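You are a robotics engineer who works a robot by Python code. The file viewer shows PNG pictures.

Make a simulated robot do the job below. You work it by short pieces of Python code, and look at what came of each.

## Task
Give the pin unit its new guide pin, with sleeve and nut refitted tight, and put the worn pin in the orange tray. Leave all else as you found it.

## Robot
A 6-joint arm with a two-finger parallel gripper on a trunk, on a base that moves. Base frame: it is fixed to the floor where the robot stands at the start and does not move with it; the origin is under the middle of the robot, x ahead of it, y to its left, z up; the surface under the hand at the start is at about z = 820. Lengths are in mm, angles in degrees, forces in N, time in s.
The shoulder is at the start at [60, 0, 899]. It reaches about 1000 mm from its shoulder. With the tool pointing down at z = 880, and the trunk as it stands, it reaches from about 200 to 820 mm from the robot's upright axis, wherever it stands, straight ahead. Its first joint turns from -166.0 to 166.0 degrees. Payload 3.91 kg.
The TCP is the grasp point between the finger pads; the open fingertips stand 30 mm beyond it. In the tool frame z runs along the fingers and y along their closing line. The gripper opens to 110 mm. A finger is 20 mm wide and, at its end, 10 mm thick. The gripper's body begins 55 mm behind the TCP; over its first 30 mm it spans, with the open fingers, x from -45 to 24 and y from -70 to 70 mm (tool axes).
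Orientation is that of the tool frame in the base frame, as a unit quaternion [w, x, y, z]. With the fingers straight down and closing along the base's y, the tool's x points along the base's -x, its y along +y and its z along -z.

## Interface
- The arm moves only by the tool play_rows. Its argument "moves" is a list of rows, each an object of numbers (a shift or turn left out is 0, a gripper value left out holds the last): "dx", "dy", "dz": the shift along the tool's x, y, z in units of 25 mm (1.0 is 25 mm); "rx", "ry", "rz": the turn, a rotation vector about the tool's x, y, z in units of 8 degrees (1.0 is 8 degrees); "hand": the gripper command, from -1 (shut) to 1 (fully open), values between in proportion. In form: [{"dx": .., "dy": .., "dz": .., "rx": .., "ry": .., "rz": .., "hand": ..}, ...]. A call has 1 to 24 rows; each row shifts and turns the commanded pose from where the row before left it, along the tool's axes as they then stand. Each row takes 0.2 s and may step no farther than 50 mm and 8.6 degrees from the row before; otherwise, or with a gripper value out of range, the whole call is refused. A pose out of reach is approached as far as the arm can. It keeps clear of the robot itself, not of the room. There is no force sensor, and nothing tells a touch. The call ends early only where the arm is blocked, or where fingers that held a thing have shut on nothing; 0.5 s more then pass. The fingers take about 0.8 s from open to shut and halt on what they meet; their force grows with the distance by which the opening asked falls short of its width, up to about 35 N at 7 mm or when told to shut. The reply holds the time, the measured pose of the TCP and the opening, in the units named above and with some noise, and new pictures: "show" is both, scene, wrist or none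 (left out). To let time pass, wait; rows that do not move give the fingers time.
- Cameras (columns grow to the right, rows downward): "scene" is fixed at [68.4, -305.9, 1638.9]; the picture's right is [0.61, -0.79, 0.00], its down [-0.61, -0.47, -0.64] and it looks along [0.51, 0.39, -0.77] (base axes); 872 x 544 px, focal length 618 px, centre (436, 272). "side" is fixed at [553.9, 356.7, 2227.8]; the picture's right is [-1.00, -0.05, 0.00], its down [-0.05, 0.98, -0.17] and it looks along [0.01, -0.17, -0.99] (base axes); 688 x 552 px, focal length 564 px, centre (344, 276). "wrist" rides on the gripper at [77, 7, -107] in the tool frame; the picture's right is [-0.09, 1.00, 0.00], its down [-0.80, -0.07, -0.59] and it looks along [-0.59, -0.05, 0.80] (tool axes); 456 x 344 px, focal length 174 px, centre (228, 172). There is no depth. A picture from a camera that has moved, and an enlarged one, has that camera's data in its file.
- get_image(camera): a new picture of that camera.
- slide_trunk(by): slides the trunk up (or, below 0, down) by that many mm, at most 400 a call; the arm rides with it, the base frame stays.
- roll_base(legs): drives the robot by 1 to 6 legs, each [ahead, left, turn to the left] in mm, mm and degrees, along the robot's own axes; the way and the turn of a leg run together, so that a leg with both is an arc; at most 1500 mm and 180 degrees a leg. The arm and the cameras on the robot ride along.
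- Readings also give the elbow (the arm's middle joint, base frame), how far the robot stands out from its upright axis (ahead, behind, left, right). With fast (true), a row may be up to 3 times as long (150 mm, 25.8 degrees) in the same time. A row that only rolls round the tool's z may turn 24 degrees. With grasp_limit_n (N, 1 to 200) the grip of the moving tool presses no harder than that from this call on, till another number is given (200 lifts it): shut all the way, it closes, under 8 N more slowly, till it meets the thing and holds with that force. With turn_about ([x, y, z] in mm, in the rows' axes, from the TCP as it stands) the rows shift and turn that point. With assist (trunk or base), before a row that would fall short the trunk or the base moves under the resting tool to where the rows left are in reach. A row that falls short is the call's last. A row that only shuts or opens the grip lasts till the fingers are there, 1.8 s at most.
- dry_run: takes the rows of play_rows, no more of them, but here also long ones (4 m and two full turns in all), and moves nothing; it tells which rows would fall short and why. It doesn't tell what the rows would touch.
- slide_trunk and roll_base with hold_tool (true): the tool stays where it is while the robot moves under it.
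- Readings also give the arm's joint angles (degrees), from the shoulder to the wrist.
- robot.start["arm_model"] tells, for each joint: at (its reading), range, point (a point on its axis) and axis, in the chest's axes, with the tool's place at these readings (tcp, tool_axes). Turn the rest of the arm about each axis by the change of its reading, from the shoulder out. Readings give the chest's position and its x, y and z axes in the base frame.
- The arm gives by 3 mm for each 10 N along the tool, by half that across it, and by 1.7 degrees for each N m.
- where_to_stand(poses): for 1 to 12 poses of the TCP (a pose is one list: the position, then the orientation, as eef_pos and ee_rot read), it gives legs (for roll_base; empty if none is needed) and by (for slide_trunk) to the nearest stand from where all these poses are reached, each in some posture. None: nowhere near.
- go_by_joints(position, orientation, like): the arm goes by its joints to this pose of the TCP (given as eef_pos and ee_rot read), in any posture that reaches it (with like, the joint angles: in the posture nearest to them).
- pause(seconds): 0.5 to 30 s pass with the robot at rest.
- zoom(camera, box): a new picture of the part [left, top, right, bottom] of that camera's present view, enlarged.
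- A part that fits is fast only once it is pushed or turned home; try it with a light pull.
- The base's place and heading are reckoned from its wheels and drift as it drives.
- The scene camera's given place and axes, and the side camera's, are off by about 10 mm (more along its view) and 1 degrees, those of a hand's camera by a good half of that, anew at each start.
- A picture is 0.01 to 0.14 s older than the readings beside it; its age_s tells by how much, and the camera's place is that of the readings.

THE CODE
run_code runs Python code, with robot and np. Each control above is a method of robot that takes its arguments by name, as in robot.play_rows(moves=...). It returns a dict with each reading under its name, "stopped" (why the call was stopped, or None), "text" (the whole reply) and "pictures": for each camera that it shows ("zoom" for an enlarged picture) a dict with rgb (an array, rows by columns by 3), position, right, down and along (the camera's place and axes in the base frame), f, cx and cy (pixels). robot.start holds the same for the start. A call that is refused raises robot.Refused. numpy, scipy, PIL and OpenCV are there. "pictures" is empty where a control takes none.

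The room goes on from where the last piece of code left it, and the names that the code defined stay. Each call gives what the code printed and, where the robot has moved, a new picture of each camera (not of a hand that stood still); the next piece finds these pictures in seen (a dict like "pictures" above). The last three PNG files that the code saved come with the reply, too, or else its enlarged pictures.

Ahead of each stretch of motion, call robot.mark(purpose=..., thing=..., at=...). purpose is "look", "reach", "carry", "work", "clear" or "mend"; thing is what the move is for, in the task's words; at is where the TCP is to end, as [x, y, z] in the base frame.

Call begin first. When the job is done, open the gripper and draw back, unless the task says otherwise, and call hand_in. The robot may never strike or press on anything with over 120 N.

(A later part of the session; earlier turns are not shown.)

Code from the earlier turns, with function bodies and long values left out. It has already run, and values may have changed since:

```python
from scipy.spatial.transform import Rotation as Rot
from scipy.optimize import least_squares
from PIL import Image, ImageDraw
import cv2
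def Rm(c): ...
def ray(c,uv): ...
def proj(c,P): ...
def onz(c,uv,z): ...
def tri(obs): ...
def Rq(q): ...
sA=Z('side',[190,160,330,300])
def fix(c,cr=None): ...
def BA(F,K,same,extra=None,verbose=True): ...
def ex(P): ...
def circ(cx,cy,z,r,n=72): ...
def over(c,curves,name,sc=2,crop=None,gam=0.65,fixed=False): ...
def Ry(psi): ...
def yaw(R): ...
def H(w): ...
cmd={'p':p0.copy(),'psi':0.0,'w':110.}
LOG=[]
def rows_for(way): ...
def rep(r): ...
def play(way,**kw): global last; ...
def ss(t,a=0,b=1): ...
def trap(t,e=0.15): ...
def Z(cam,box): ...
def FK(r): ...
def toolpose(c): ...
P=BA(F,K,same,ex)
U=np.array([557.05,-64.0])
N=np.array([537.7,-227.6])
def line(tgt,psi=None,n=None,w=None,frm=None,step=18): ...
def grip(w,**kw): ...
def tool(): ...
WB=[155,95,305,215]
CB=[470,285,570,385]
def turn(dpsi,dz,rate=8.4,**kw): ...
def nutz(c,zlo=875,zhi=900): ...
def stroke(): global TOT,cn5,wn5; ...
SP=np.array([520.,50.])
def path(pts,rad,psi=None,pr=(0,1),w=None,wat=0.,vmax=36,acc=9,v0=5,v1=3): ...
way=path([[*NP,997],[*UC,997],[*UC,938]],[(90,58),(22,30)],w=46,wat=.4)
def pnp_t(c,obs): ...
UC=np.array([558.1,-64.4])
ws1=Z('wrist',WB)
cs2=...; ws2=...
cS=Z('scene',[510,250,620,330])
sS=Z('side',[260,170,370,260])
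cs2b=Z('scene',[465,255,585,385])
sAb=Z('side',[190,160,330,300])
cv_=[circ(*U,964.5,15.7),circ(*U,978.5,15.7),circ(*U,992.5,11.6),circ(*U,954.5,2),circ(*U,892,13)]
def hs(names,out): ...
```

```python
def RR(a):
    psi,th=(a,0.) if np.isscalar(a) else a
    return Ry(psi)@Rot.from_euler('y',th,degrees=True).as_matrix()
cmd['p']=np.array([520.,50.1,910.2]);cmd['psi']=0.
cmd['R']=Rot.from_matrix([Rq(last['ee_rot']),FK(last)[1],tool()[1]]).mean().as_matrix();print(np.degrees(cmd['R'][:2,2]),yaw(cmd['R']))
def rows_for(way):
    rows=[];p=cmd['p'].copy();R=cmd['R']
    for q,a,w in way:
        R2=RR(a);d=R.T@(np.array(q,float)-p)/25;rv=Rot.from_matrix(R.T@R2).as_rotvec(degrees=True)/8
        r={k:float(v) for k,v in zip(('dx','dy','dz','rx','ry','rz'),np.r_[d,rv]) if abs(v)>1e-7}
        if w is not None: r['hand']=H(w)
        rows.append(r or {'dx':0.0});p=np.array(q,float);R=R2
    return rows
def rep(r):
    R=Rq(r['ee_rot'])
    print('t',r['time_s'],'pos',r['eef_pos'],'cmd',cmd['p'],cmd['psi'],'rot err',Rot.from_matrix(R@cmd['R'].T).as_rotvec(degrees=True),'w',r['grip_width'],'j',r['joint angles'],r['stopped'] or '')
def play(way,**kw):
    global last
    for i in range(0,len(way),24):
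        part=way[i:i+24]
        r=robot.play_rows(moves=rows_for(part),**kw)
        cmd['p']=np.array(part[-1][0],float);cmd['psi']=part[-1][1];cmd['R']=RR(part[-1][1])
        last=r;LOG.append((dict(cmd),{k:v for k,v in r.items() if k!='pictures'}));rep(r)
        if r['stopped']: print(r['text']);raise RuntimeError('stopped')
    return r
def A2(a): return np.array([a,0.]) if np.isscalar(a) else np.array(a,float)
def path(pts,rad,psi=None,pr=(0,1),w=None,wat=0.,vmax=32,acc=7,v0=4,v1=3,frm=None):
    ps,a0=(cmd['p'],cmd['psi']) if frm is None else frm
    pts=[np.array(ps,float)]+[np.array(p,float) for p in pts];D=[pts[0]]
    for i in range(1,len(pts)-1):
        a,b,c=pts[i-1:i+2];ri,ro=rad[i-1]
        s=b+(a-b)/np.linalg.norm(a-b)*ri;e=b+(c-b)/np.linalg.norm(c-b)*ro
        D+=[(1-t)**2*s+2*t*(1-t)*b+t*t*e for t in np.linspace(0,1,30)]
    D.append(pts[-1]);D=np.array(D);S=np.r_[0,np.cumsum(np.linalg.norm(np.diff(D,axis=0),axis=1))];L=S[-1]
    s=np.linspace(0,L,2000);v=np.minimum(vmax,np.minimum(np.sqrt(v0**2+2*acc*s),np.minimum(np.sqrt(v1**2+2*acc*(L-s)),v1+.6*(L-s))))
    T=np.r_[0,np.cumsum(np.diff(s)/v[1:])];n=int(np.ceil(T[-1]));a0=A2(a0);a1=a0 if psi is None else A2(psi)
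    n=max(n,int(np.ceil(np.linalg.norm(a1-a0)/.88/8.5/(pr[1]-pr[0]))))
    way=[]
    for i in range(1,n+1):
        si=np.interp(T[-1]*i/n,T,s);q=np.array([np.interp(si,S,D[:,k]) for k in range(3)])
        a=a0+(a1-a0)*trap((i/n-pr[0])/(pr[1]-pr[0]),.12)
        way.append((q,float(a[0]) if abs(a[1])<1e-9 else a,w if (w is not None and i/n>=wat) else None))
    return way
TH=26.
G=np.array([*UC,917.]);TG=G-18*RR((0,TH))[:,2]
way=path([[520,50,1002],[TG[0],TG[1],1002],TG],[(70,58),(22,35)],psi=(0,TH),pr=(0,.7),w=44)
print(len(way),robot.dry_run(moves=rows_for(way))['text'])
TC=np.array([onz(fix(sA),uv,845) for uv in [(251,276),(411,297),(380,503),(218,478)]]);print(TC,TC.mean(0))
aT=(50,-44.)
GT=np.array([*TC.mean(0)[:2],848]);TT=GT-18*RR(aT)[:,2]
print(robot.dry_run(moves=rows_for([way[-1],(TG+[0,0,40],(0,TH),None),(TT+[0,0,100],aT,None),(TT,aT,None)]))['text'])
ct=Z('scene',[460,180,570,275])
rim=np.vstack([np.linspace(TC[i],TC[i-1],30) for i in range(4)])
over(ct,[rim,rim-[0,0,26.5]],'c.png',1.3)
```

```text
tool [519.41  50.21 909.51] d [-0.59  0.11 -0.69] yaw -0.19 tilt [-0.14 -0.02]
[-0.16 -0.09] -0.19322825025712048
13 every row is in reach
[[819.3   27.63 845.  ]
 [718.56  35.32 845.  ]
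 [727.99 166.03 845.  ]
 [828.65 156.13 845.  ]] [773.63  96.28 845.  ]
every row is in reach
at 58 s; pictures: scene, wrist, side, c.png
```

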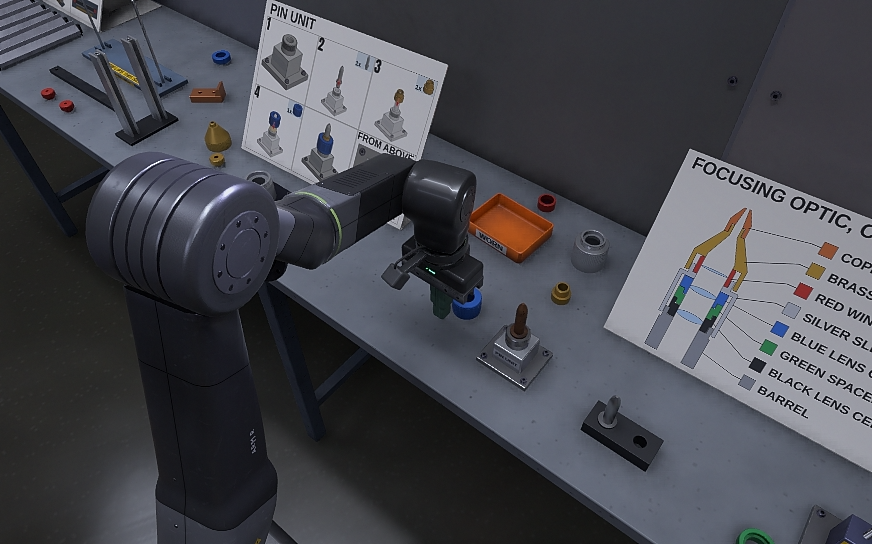

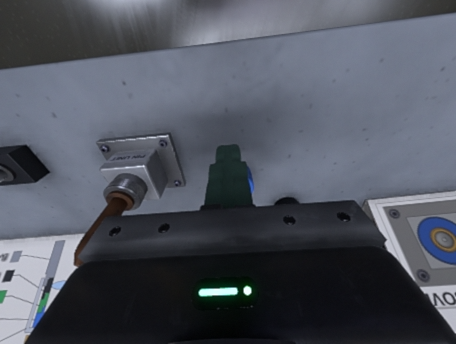

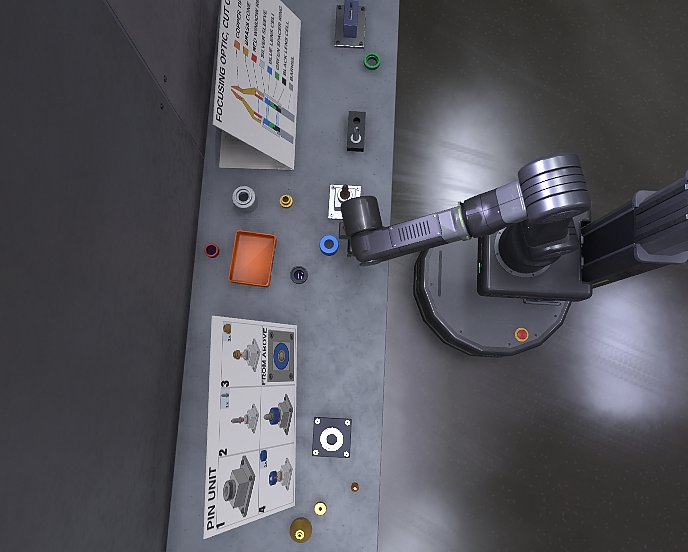

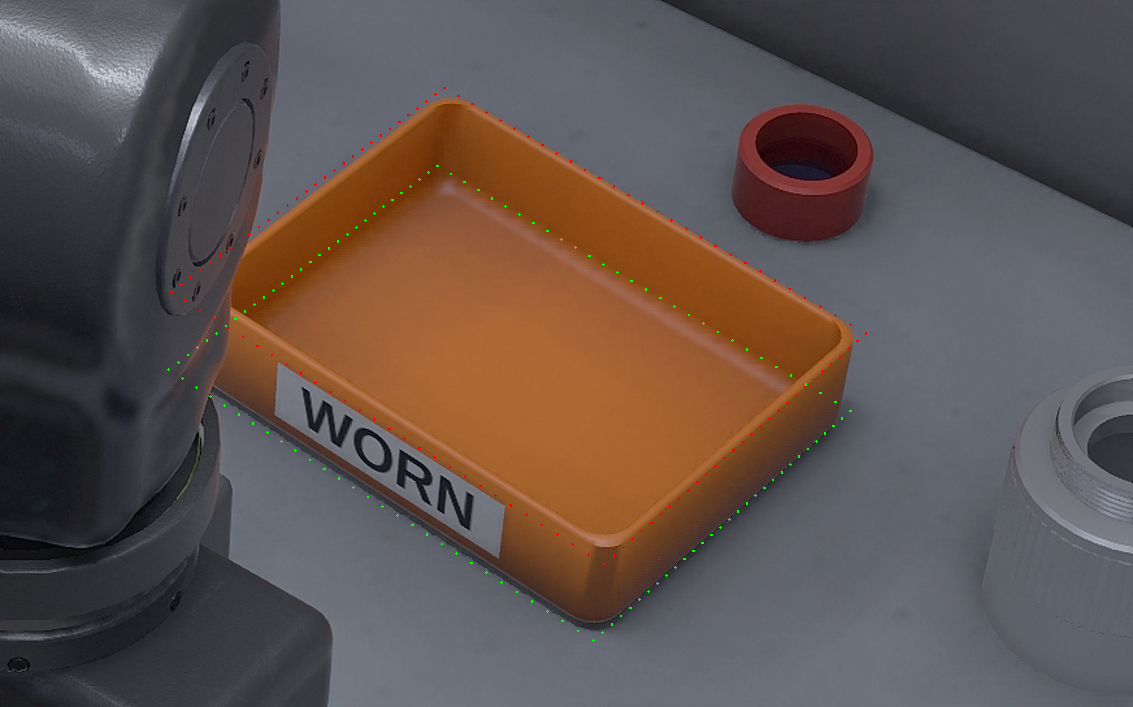

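```python
robot.mark(purpose='reach',thing='worn pin',at=[float(v) for v in TG])
play(way,grasp_limit_n=200);tool()
wp0=Z('wrist',WB);cp0=Z('scene',CB)
```

```text
t 61.0 pos [564.0, -66.2, 932.2] cmd [565.99 -64.4  933.18] [ 0. 26.] rot err [ 0.03 -0.12  0.11] w 44.2 j [0.0, 42.6, 0.0, 60.8, -0.1, 102.5, -0.2] 
  tool [564.97 -63.84 932.94] d [-1.02  0.56 -0.23] yaw 0.26 tilt [-25.05  -0.03]
at 61 s; pictures: scene, wrist, side, 121_zoom.png, 122_zoom.png
```

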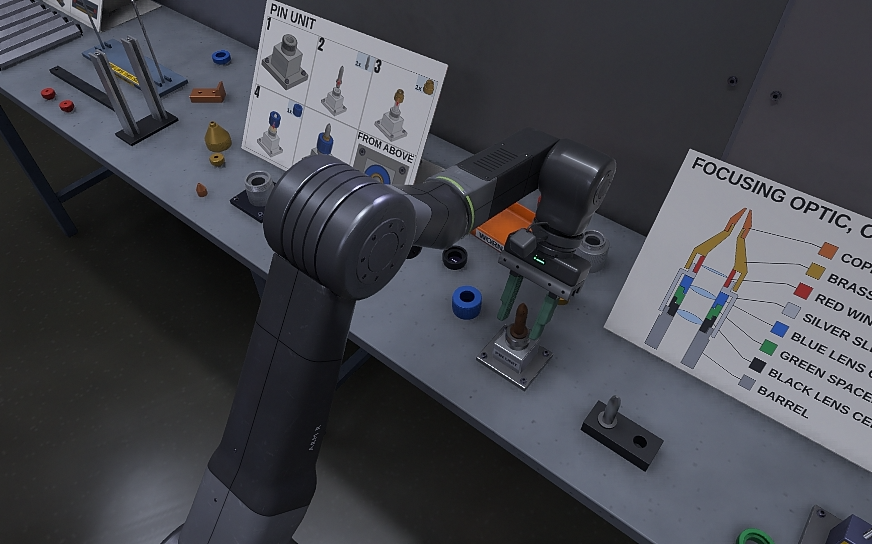

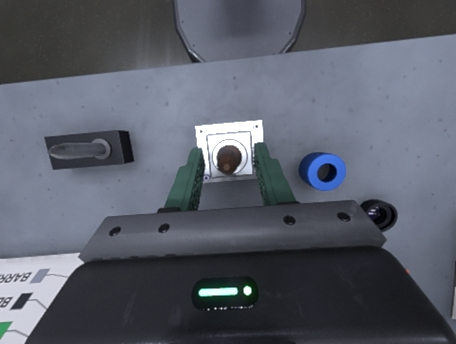

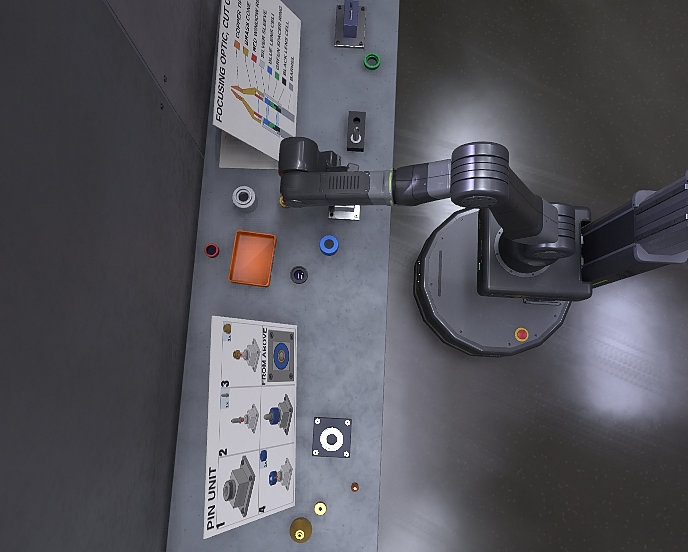

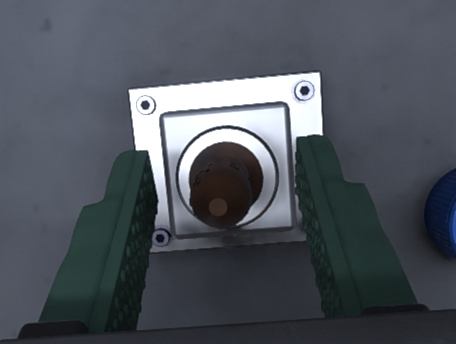

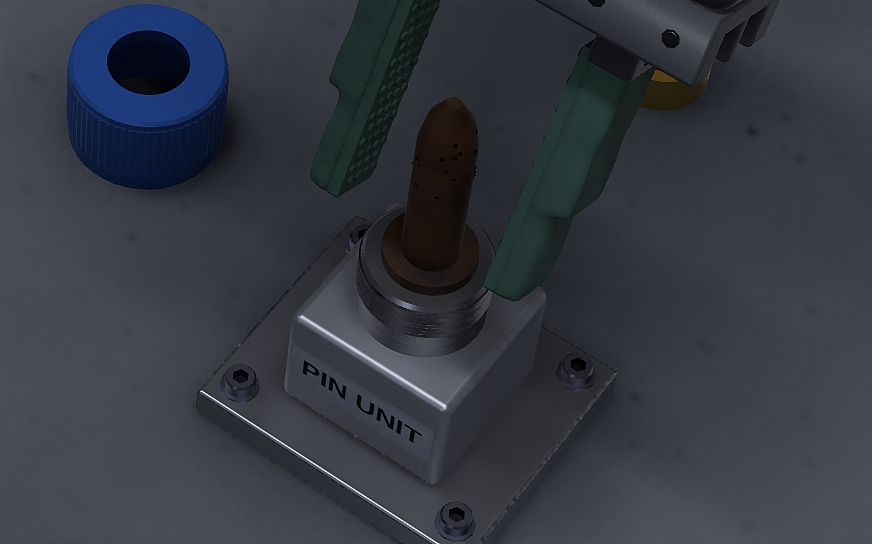

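```python
r=grip(0);wp1=Z('wrist',WB)
robot.mark(purpose='carry',thing='worn pin',at=[float(v) for v in TT])
play([(TG+[0,0,dz],(0,TH),None) for dz in (1.5,4,8,14,22,30,36,38)]);tool()
wp2=Z('wrist',WB);cp2=Z('scene',[470,270,570,370])
```

```text
t 62.0 pos [564.1, -66.6, 932.3] cmd [565.99 -64.4  933.18] [ 0. 26.] rot err [ 0.03 -0.12  0.11] w 15.2 j [0.0, 42.6, 0.0, 60.7, -0.1, 102.6, -0.2] 
t 63.8 pos [565.2, -66.2, 970.0] cmd [565.99 -64.4  971.18] (0, 26.0) rot err [0.03 0.13 0.11] w 15.4 j [0.1, 41.0, 0.0, 57.2, -0.1, 107.7, -0.3] 
  tool [566.47 -65.36 970.99] d [ 0.48 -0.96 -0.18] yaw 0.28 tilt [-25.17  -0.05]
at 64 s; pictures: scene, wrist, side, 125_zoom.png, 128_zoom.png, 129_zoom.png
```

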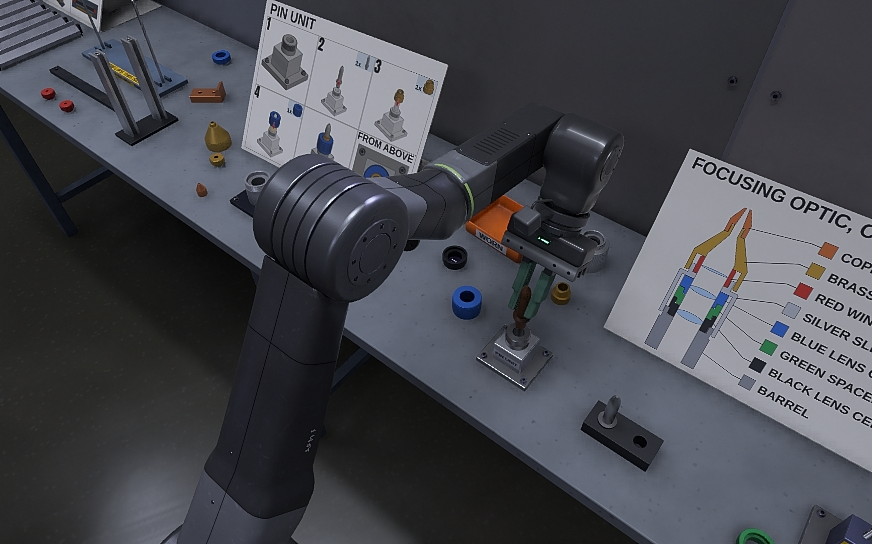

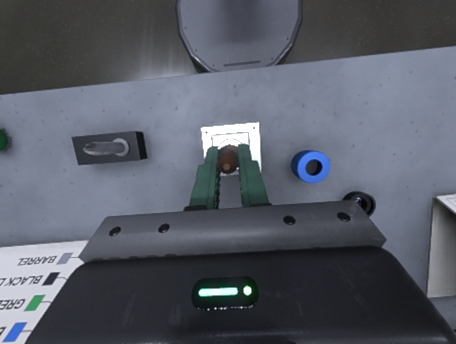

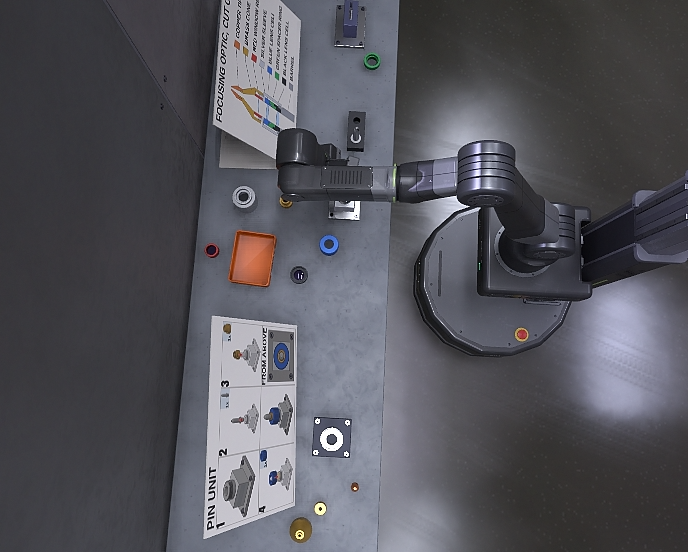

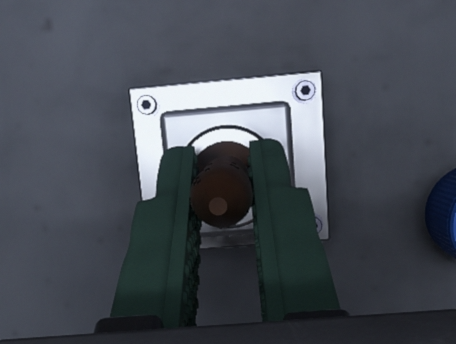

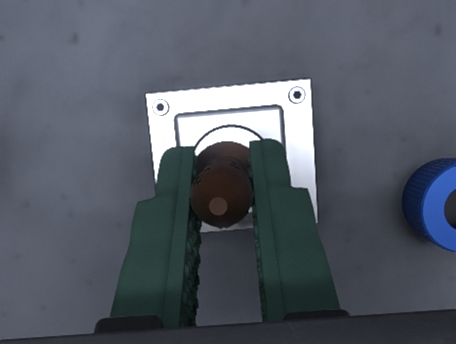

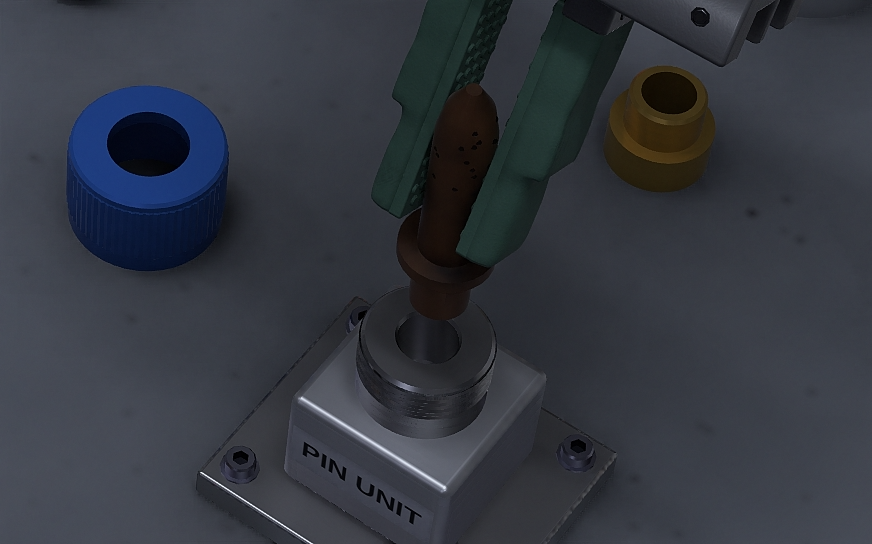

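```python
cv_=[circ(*U,888,8.4),circ(*U,908,7.8),circ(*U,926,12.8),circ(*U,930,12.8),circ(*U,992.5,2)]
over(cp2,cv_,'a.png',3,(340,70,540,400))
def held(Pw,p,a,pg=TG,ag=(0,TH)): return p+(RR(a)@RR(ag).T@(Pw-pg).T).T
pin=np.vstack([circ(*UC,870,7.8),circ(*UC,888,13),circ(*UC,892,13),circ(*UC,938,8),circ(*UC,954.5,2)])
aT=(52,-46.)
GT=np.array([773,97,844]);TT=GT-18*RR(aT)[:,2]
Q=held(pin,TT,aT).reshape(5,-1,3);print(Q.mean(1),Q[...,2].min(1))
for nm,pt in dict(f1=[10,18,30],f2=[10,-18,30],b1=[24,70,-55],b2=[24,-70,-55],b3=[30,-70,-110],cam=[100,7,-95]).items(): print(nm,TT+RR(aT)@pt)
way=path([cmd['p']+[0,0,10],[TT[0],TT[1],965],TT+[0,0,8]],[(9,30),(70,70)],psi=aT,pr=(.08,.75))
print(len(way),robot.dry_run(moves=rows_for(way))['text'])
for q,a,_ in way: print(q,A2(a),held(pin,q,a)[:,2].min().round(1),(q+RR(a)@[100,7,-95]))
```

```text
[[800.52 132.22 829.48]
 [789.98 118.73 835.04]
 [787.64 115.74 836.27]
 [760.7   81.26 850.49]
 [751.04  68.9  855.59]] [822.06 822.67 823.91 842.88 853.69]
f1 [759.85 109.41 828.47]
f2 [788.22  87.25 828.47]
b1 [675.25  85.58 877.45]
b2 [785.57  -0.61 877.45]
b3 [758.64 -35.07 911.34]
cam [674.67 -17.48 850.56]
18 every row is in reach
[567.68 -63.12 976.18] [ 0. 26.] 913.0 [ 519.44  -56.12 1105.41]
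[575.48 -57.19 979.18] [ 0.53 25.26] 915.8 [ 525.53  -50.65 1107.77]
[587.43 -48.12 979.41] [ 4.1  20.33] 915.0 [ 526.31  -45.48 1103.23]
[603.06 -36.24 978.16] [ 9.   13.54] 913.1 [ 527.92  -41.05 1093.94]
[622.37 -21.57 976.6 ] [13.9   6.76] 911.8 [ 535.14  -35.94 1082.7 ]
[643.11  -5.82 974.91] [18.8  -0.03] 911.3 [ 546.14  -31.43 1069.86]
[663.85   9.94 973.22] [23.7  -6.81] 911.6 [ 559.8   -28.09 1055.69]
[684.59  25.69 971.54] [ 28.6 -13.6] 912.9 [ 576.29  -25.38 1040.37]
[705.33  41.44 969.85] [ 33.5  -20.38] 914.9 [ 595.7   -22.71 1024.08]
[725.88  57.06 966.34] [ 38.4  -27.16] 915.9 [ 617.81  -19.65 1005.21]
[744.71  71.36 955.67] [ 43.3  -33.95] 910.4 [640.92 -16.82 978.63]
[758.15  81.57 936.09] [ 48.2  -40.73] 896.7 [661.1  -16.45 942.82]
[763.91  85.95 913.5 ] [ 51.58 -45.41] 878.5 [672.75 -17.71 908.96]
[765.03  86.8  894.4 ] [ 52. -46.] 860.0 [674.67 -17.48 888.46]
[765.03  86.8  880.93] [ 52. -46.] 846.5 [674.67 -17.48 874.99]
[765.03  86.8  872.67] [ 52. -46.] 838.2 [674.67 -17.48 866.73]
[765.03  86.8  867.61] [ 52. -46.] 833.2 [674.67 -17.48 861.67]
[765.03  86.8  864.5 ] [ 52. -46.] 830.1 [674.67 -17.48 858.56]
at 64 s; pictures: scene, wrist, side, a.png
```

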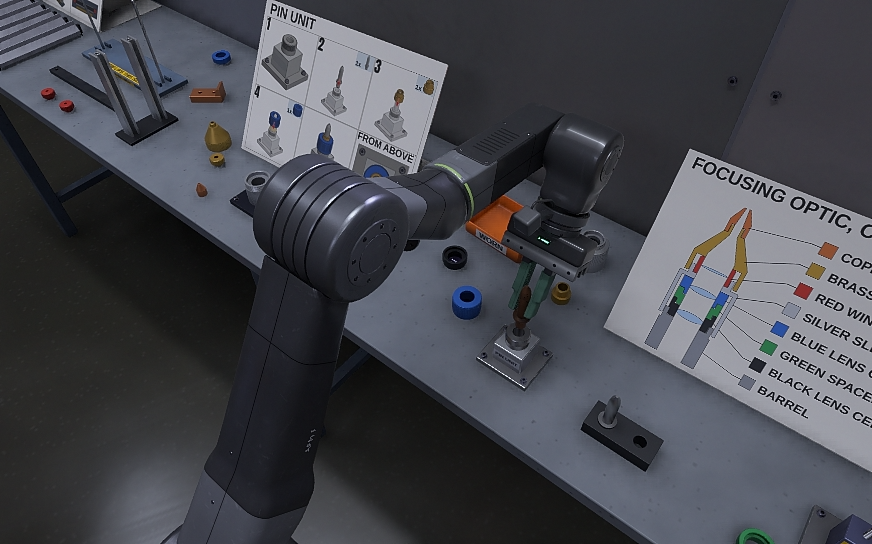

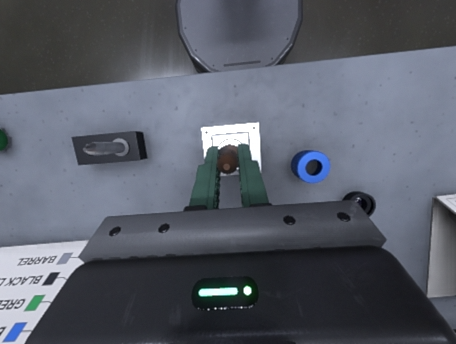

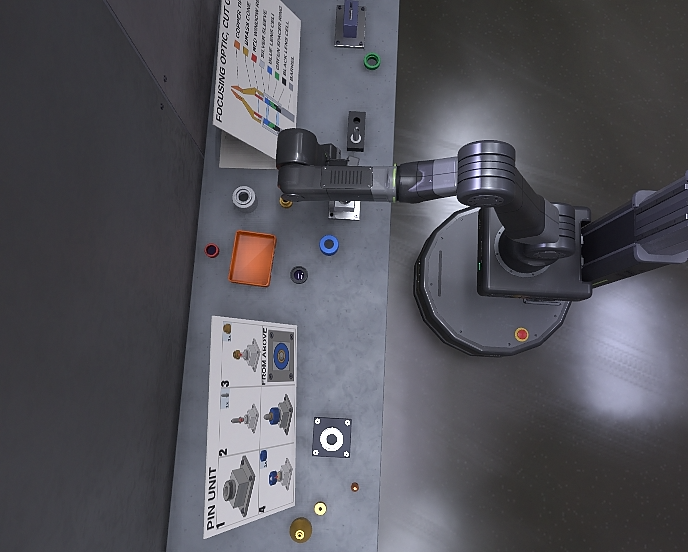

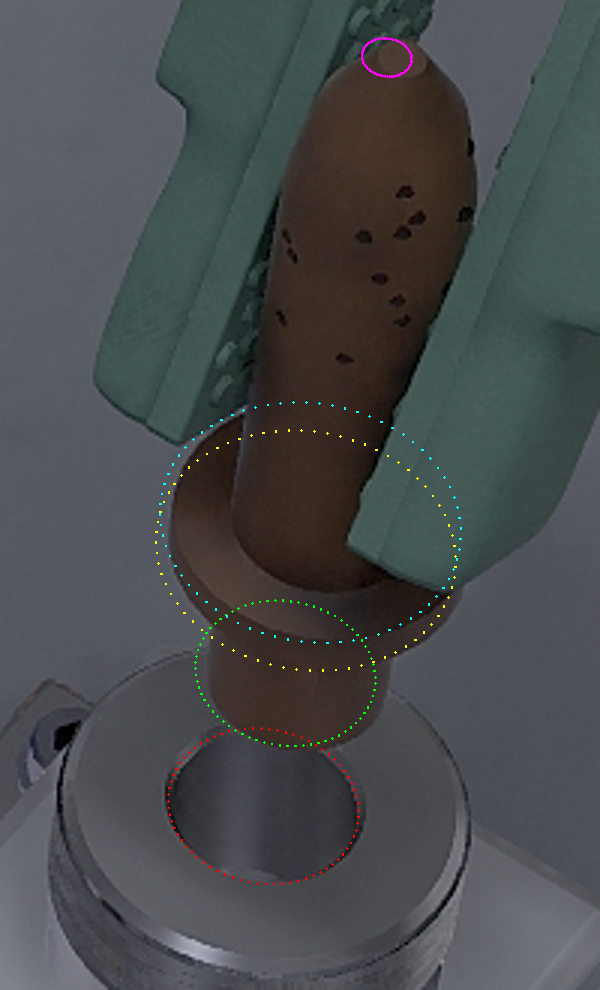

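```python
aT=(47,-43.)
GT=np.array([772,97,844]);TT=GT-18*RR(aT)[:,2];TT[2]+=822.3-held(pin,TT,aT)[:,2].min()
print(TT,TT+RR(aT)@[100,7,-95])
robot.mark(purpose='carry',thing='worn pin',at=[float(v) for v in TT])
way=path([cmd['p']+[0,0,10],[TT[0],TT[1],960],TT],[(9,30),(70,65)],psi=aT,pr=(.08,.75))
play(way);tool()
wp3=Z('wrist',[120,80,330,235]);cp3=Z('scene',[450,170,590,300]);sp3=Z('side',[200,180,330,300])
```

```text
[763.63  88.02 859.59] [664.44  -8.08 860.87]
t 67.4 pos [763.3, 87.9, 862.8] cmd [763.63  88.02 859.59] [ 47. -43.] rot err [-0.03 -0.13 -0.15] w 15.4 j [-3.2, 49.2, 0.0, 59.8, 41.6, 44.8, -67.0] 
  tool [763.74  88.01 861.63] d [ 0.12 -0.01  2.04] yaw 46.93 tilt [27.02 28.41]
at 67 s; pictures: scene, wrist, side, 135_zoom.png, 136_zoom.png, 137_zoom.png
```

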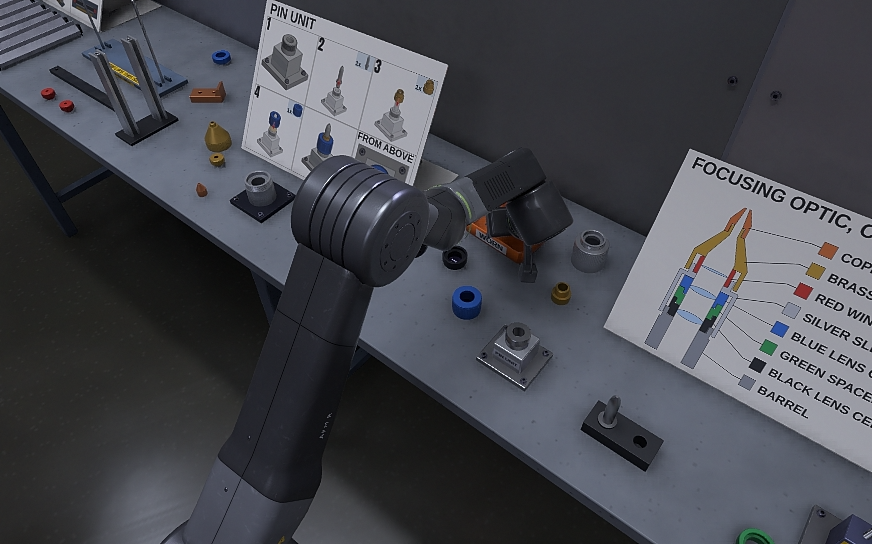

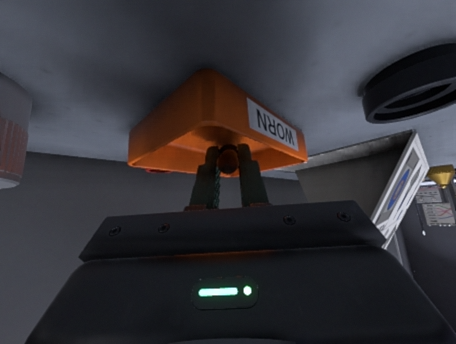

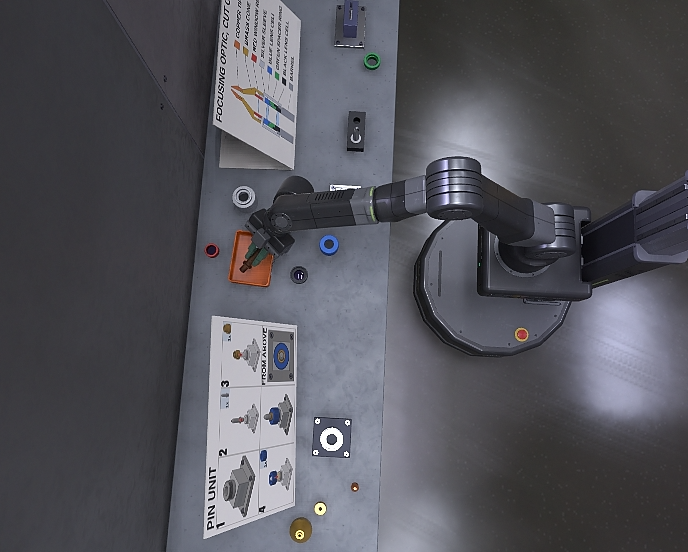

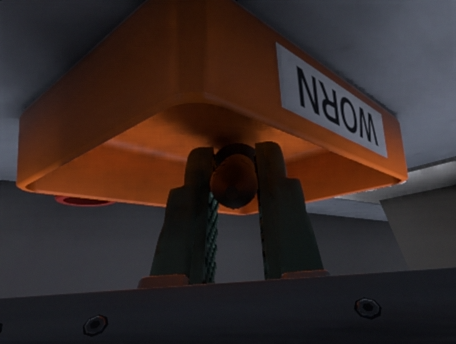

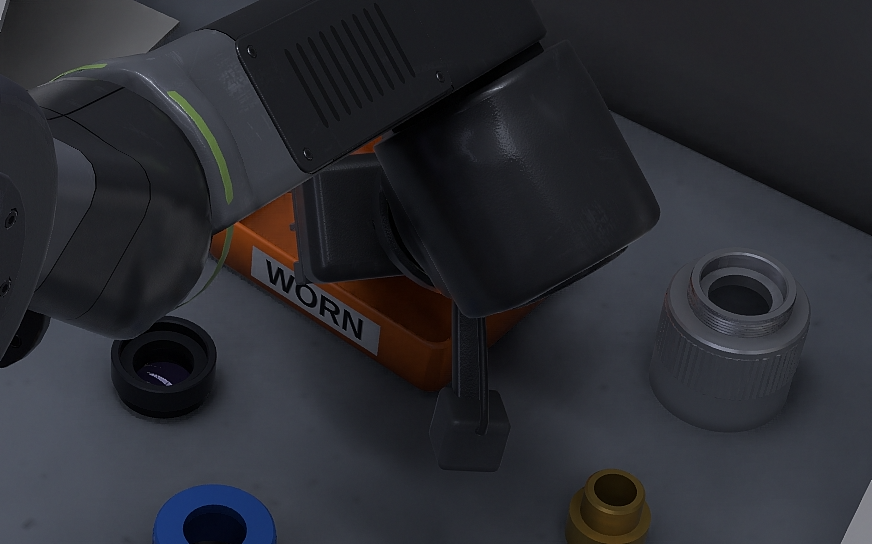

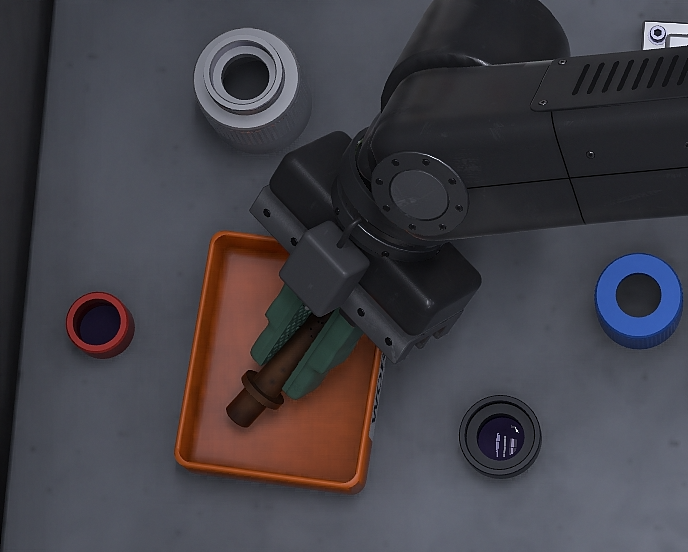

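```python
robot.mark(purpose='clear',thing='worn pin',at=[float(TT[0]),float(TT[1]),930])
grip(36)
NC=N+[0.8,-0.3]
robot.mark(purpose='reach',thing='new guide pin',at=[*NC,888])
way=path([[TT[0]-8,TT[1]-8,965],[*NC,958],[*NC,888]],[(75,80),(35,42)],psi=0.,pr=(.12,.72),w=44,wat=.4)
print(len(way),robot.dry_run(moves=rows_for(way))['text'])
play(way);tool()
wq0=Z('wrist',WB);cq0=Z('scene',[570,370,680,470]);sq0=Z('side',[200,200,330,300])
```

```text
t 68.4 pos [762.7, 86.5, 859.5] cmd [763.63  88.02 859.59] [ 47. -43.] rot err [-0.07 -0.15 -0.05] w 36.0 j [-3.2, 49.5, 0.0, 59.7, 41.7, 45.1, -67.3] 
21 every row is in reach
t 73.1 pos [536.9, -228.5, 887.5] cmd [ 538.5 -227.9  888. ] 0.0 rot err [0.   0.   0.11] w 44.3 j [18.6, 35.8, 0.0, 76.7, 0.0, 67.5, -18.7] 
  tool [ 538.2  -228.34  887.33] d [-0.3  -0.44 -0.67] yaw 0.21 tilt [-0.12  0.14]
at 73 s; pictures: scene, wrist, side, 143_zoom.png, 144_zoom.png, 145_zoom.png
```

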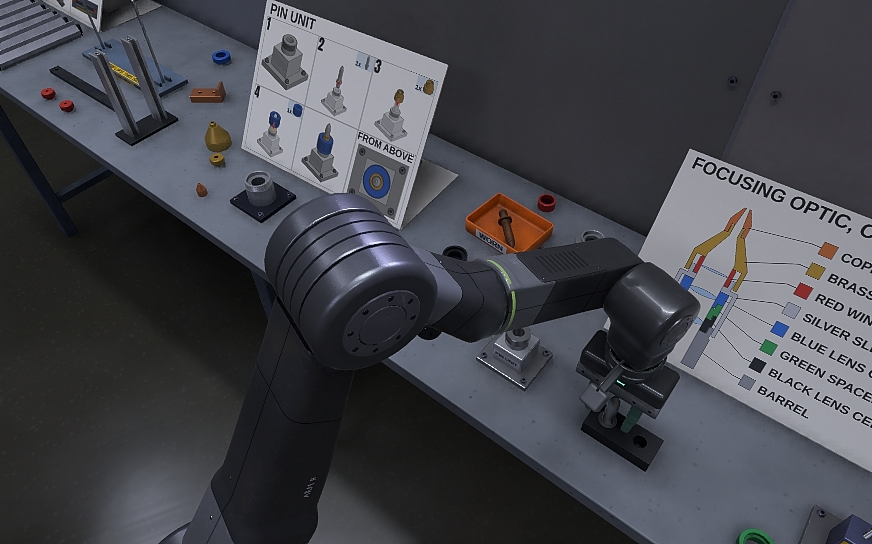

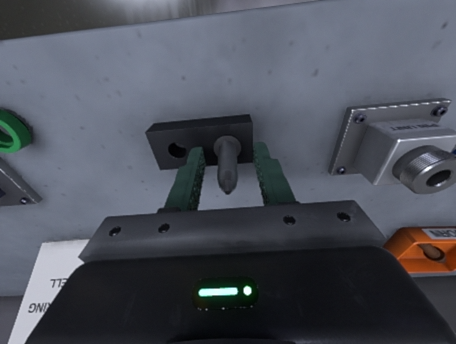

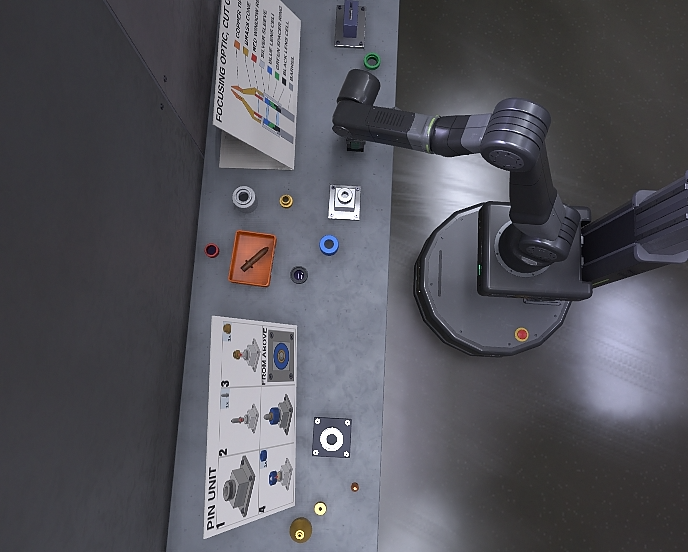

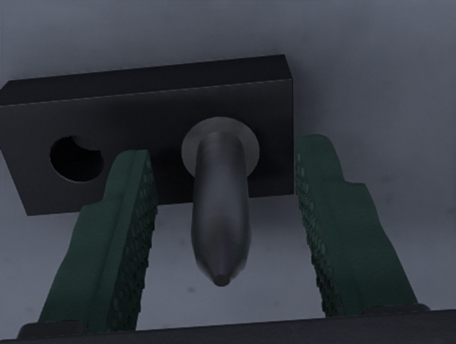

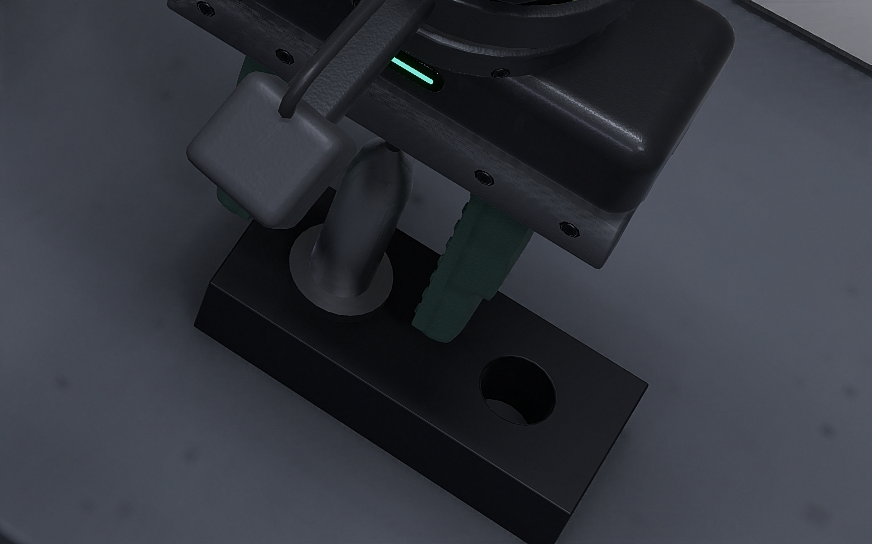

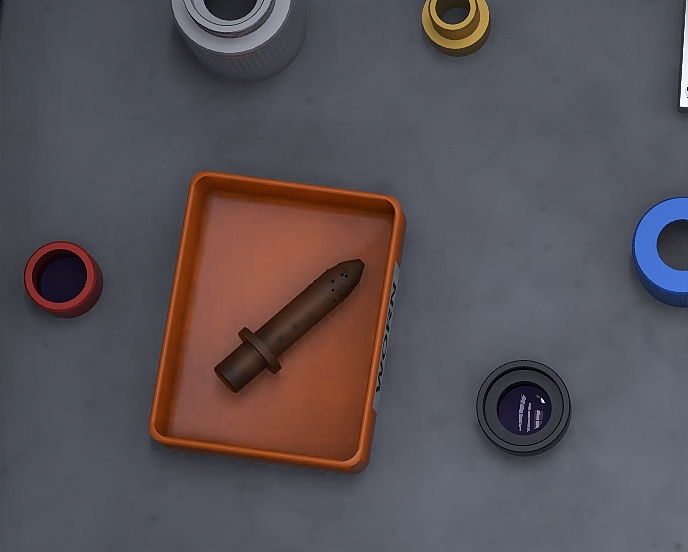

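```python
sU=Z('side',[315,170,375,230]);cU=Z('scene',[470,270,570,370])
NC=NC+[0,-0.8];q=np.array([*NC,888.])
r=play([(q,0.,None),(q,0.,0)]);wq1=Z('wrist',WB)
assert 13<r['grip_width']<17
robot.mark(purpose='carry',thing='new guide pin',at=[*UC,933])
UC=np.array([557.7,-64.1])
play(path([[*NC,976],[*UC,976],[*UC,957]],[(55,60),(30,15)],v0=2,acc=5,vmax=26));tool()
wq2=Z('wrist',WB);cq2=Z('scene',[470,270,570,370])
cv_=[circ(*U,888,8.4),circ(*U,894,7.8),circ(*U,912,12.8),circ(*U,916,12.8),circ(*U,978.5,2)]
over(cq2,cv_,'a.png',3,(340,100,540,400))
over(wq1,[],'b1.png',3,(140,0,310,300));over(wq2,[],'b2.png',3,(110,0,340,300));hs(['b1.png','b2.png'],'b.png')
over(cq2,cv_,'a.png',3,(340,100,540,400));over(sU,[],'c.png',1)
```

```text
t 74.3 pos [538.4, -230.0, 887.5] cmd [ 538.5 -228.7  888. ] 0.0 rot err [0.   0.11 0.11] w 15.4 j [18.7, 35.8, 0.0, 76.6, 0.0, 67.7, -18.8] 
t 77.4 pos [557.1, -66.6, 956.2] cmd [557.7 -64.1 957. ] 0.0 rot err [0.11 0.23 0.23] w 15.4 j [0.1, 28.5, 0.0, 76.2, 0.1, 75.4, -0.3] 
  tool [558.55 -66.28 956.07] d [ 0.85 -2.18 -0.93] yaw 0.18 tilt [-0.09  0.1 ]
at 77 s; pictures: scene, wrist, side, b.png, a.png, c.png
```

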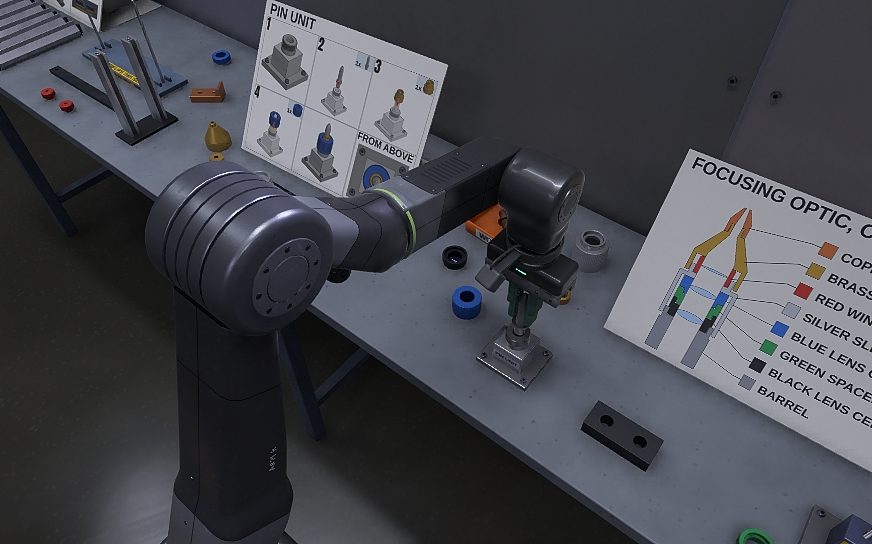

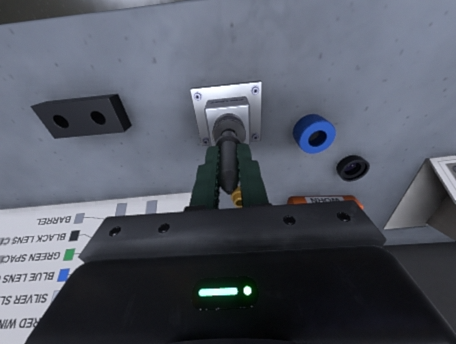

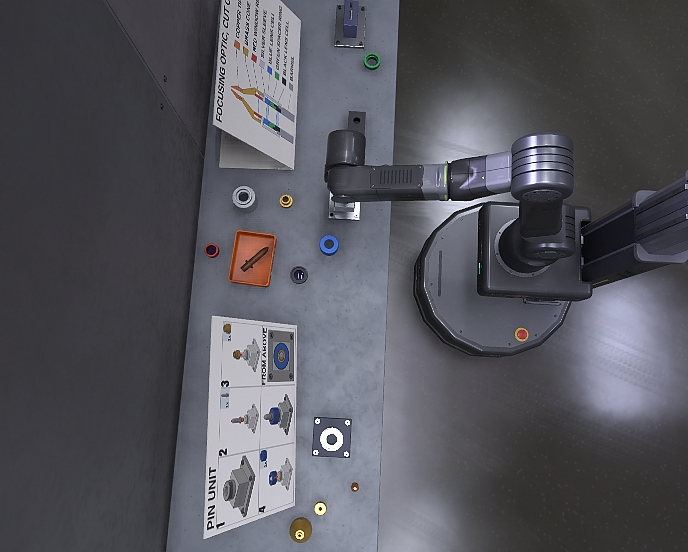

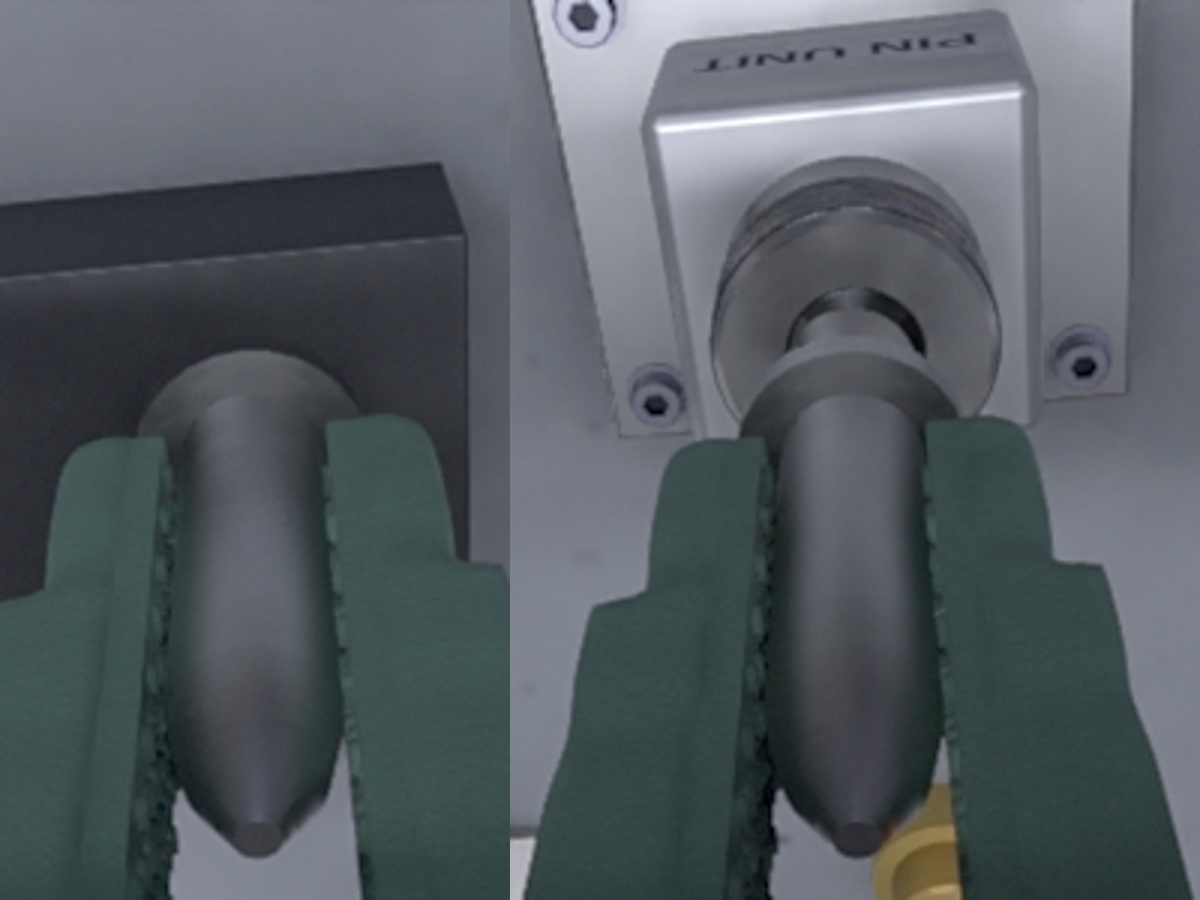

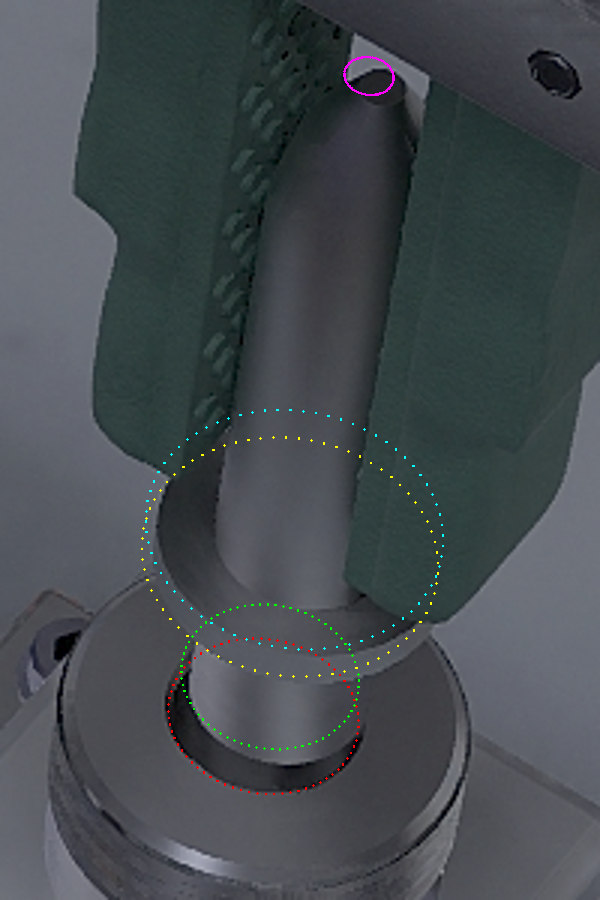

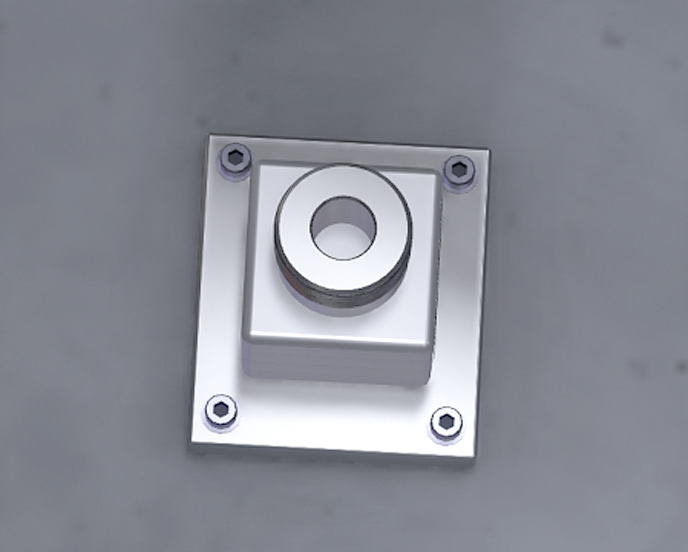

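```python
from scipy.ndimage import gaussian_filter1d as gf
def edges(c,cc,circle,arcs,rng=4,n=14):
    x,y,z,r=circle;v=cc['position'][:2]-[x,y];t0=np.arctan2(v[1],v[0]);out=[]
    a=(255*(c['rgb']/255.)**.65).astype(np.float32)
    for lo,hi in arcs:
        for t in t0+np.radians(np.linspace(lo,hi,n)):
            pt=lambda t,r: proj(cc,np.array([x+r*np.cos(t),y+r*np.sin(t),z]))
            u=pt(t,r);tg=pt(t+.01,r)-u;tg/=np.linalg.norm(tg);nn=np.array([-tg[1],tg[0]])
            s=np.arange(-rng-2,rng+2,.1);pr=0
            for k in (-1,0,1):
                uv=(u+k*tg+s[:,None]*nn-.5).astype(np.float32);pr=pr+cv2.remap(a,uv[None,:,0],uv[None,:,1],cv2.INTER_CUBIC)[0]
            g=np.linalg.norm(gf(pr,6,axis=0,order=1),axis=1);g[np.abs(s)>rng]=0
            out.append(u+s[np.argmax(g)]*nn)
    return np.array(out)
def cres(cc,E,x,y,z,r): return np.array([np.linalg.norm(onz(cc,e,z)[:2]-[x,y])-r for e in E])
def shifted(c,obs):
    cc=fix(c);tp,e=pnp_t(c,obs);cc['position']=cc['position']+tp-toolpose(c)[0];print('tool',tp,e);return cc
def fitc(c,cc,circle,arcs,rng=4,free_r=False):
    E=edges(c,cc,circle,arcs,rng)
    s=least_squares(lambda p:cres(cc,E,p[0],p[1],circle[2],p[2] if free_r else circle[3]),[circle[0],circle[1],circle[3]],loss='cauchy',f_scale=.12)
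    return s.x,float(np.median(np.abs(s.fun)).round(2))
f3=lambda u,v:((u-510)/3+110,v/3)
cw=shifted(wq2,[(P['B'],f3(585,16)),(P['C'],f3(656,403)),(P['D'],f3(1084,366))]);cc=fix(cq2)
print('bore scene',fitc(cU,fix(cU),(*U,888,8.4),[(-180,0),(0,180)],2,True))
print('bore wrist',fitc(wq2,cw,(*U,888,8.5),[(-70,0),(0,70)],2.5),fitc(wq2,cw,(*U,887,17.5),[(-110,0),(0,110)],2.5,True))
print('tip',tri([(cw,f3(857,838)),(cc,(382/3+340,86/3+100))]),P['tip'])
for z in (892,893):
    print(z,'shank',fitc(cq2,cc,(557.3,-64.8,z,7.8),[(-80,0),(0,80)],3),fitc(wq2,cw,(557.3,-64.8,z,7.8),[(-60,0),(0,60)],3))
for z in (914.5,915.5):
    print(z,'collar',fitc(cq2,cc,(557.3,-64.8,z,12.7),[(-100,-40),(-40,20)],3),fitc(wq2,cw,(557.3,-64.8,z,12.7),[(-70,0),(0,70)],3))
print('old collar',fitc(cs2b,fix(cs2b),(*U,892,12.7),[(-120,0),(0,120)],2,True))
```

```text
tool [557.87 -64.46 955.77] [-0.03  0.01  0.04  0.04 -0.   -0.05]
bore scene (array([556.95, -63.85,   8.27]), 0.17)
bore wrist (array([557.06, -63.93,   8.5 ]), 0.1) (array([557.42, -63.91,  18.32]), 0.08)
tip (array([558.69, -64.49, 975.45]), [0.3, 0.3]) [556.94 -64.19 954.47]
892 shank (array([557.48, -64.92,   7.8 ]), 0.05) (array([557.36, -64.36,   7.8 ]), 0.07)
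893 shank (array([556.83, -65.2 ,   7.8 ]), 0.06) (array([556.97, -64.32,   7.8 ]), 0.07)
914.5 collar (array([557.96, -64.62,  12.7 ]), 0.03) (array([557.71, -64.5 ,  12.7 ]), 0.02)
915.5 collar (array([557.3 , -64.95,  12.7 ]), 0.04) (array([557.28, -64.46,  12.7 ]), 0.02)
old collar (array([557.56, -64.11,  12.84]), 0.04)
at 77 s; pictures: none, as the robot has not moved
```

```python
UC=np.array([557.25,-63.55])
play([(np.array([*UC,z]),0.,None) for z in (956,954.5,952.5,949.5)])
cq3=Z('scene',[470,270,570,370]);cc=fix(cq3)
def scan(c,x,y,r,zs,arc=(-50,10)):
    cc=fix(c);v=cc['position'][:2]-[x,y];t=np.arctan2(v[1],v[0])+np.radians(np.linspace(*arc,40));a=(255*(c['rgb']/255.)**.65).astype(np.float32);pr=[]
    for z in zs:
        uv=(proj(cc,np.c_[x+r*np.cos(t),y+r*np.sin(t),np.full(len(t),z)])-.5).astype(np.float32)
        pr.append(cv2.remap(a,uv[None,:,0],uv[None,:,1],cv2.INTER_LINEAR)[0].mean(0))
    return np.array(pr)
dz=FK(last)[0][2]-FK(LOG[-2][1])[0][2];print('sank',dz)
if dz<-6.3:
    play([(np.array([*UC,z]),0.,None) for z in (945.5,941,937,934.5,933,931.7)])
    print('sank',FK(last)[0][2]-FK(LOG[-3][1])[0][2])
    cq3=Z('scene',[470,270,570,370])
wq3=Z('wrist',WB)
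over(cq3,[circ(*U,888,12.8),circ(*U,892,12.8),circ(*U,954.5,2)],'a.png',3,(340,140,540,440));over(wq3,[],'b.png',3,(110,0,340,300))
```

```text
t 78.6 pos [557.0, -64.6, 948.4] cmd [557.25 -63.55 949.5 ] 0.0 rot err [0.11 0.11 0.23] w 15.4 j [0.0, 28.7, 0.0, 77.1, 0.1, 74.2, -0.2] 
sank -6.923903691750638
t 80.0 pos [557.3, -66.5, 934.6] cmd [557.25 -63.55 931.7 ] 0.0 rot err [0.11 0.   0.11] w 15.1 j [0.1, 29.5, 0.0, 78.5, 0.0, 72.0, -0.3] 
sank -21.373222372479177
at 80 s; pictures: scene, wrist, side, a.png, b.png
```

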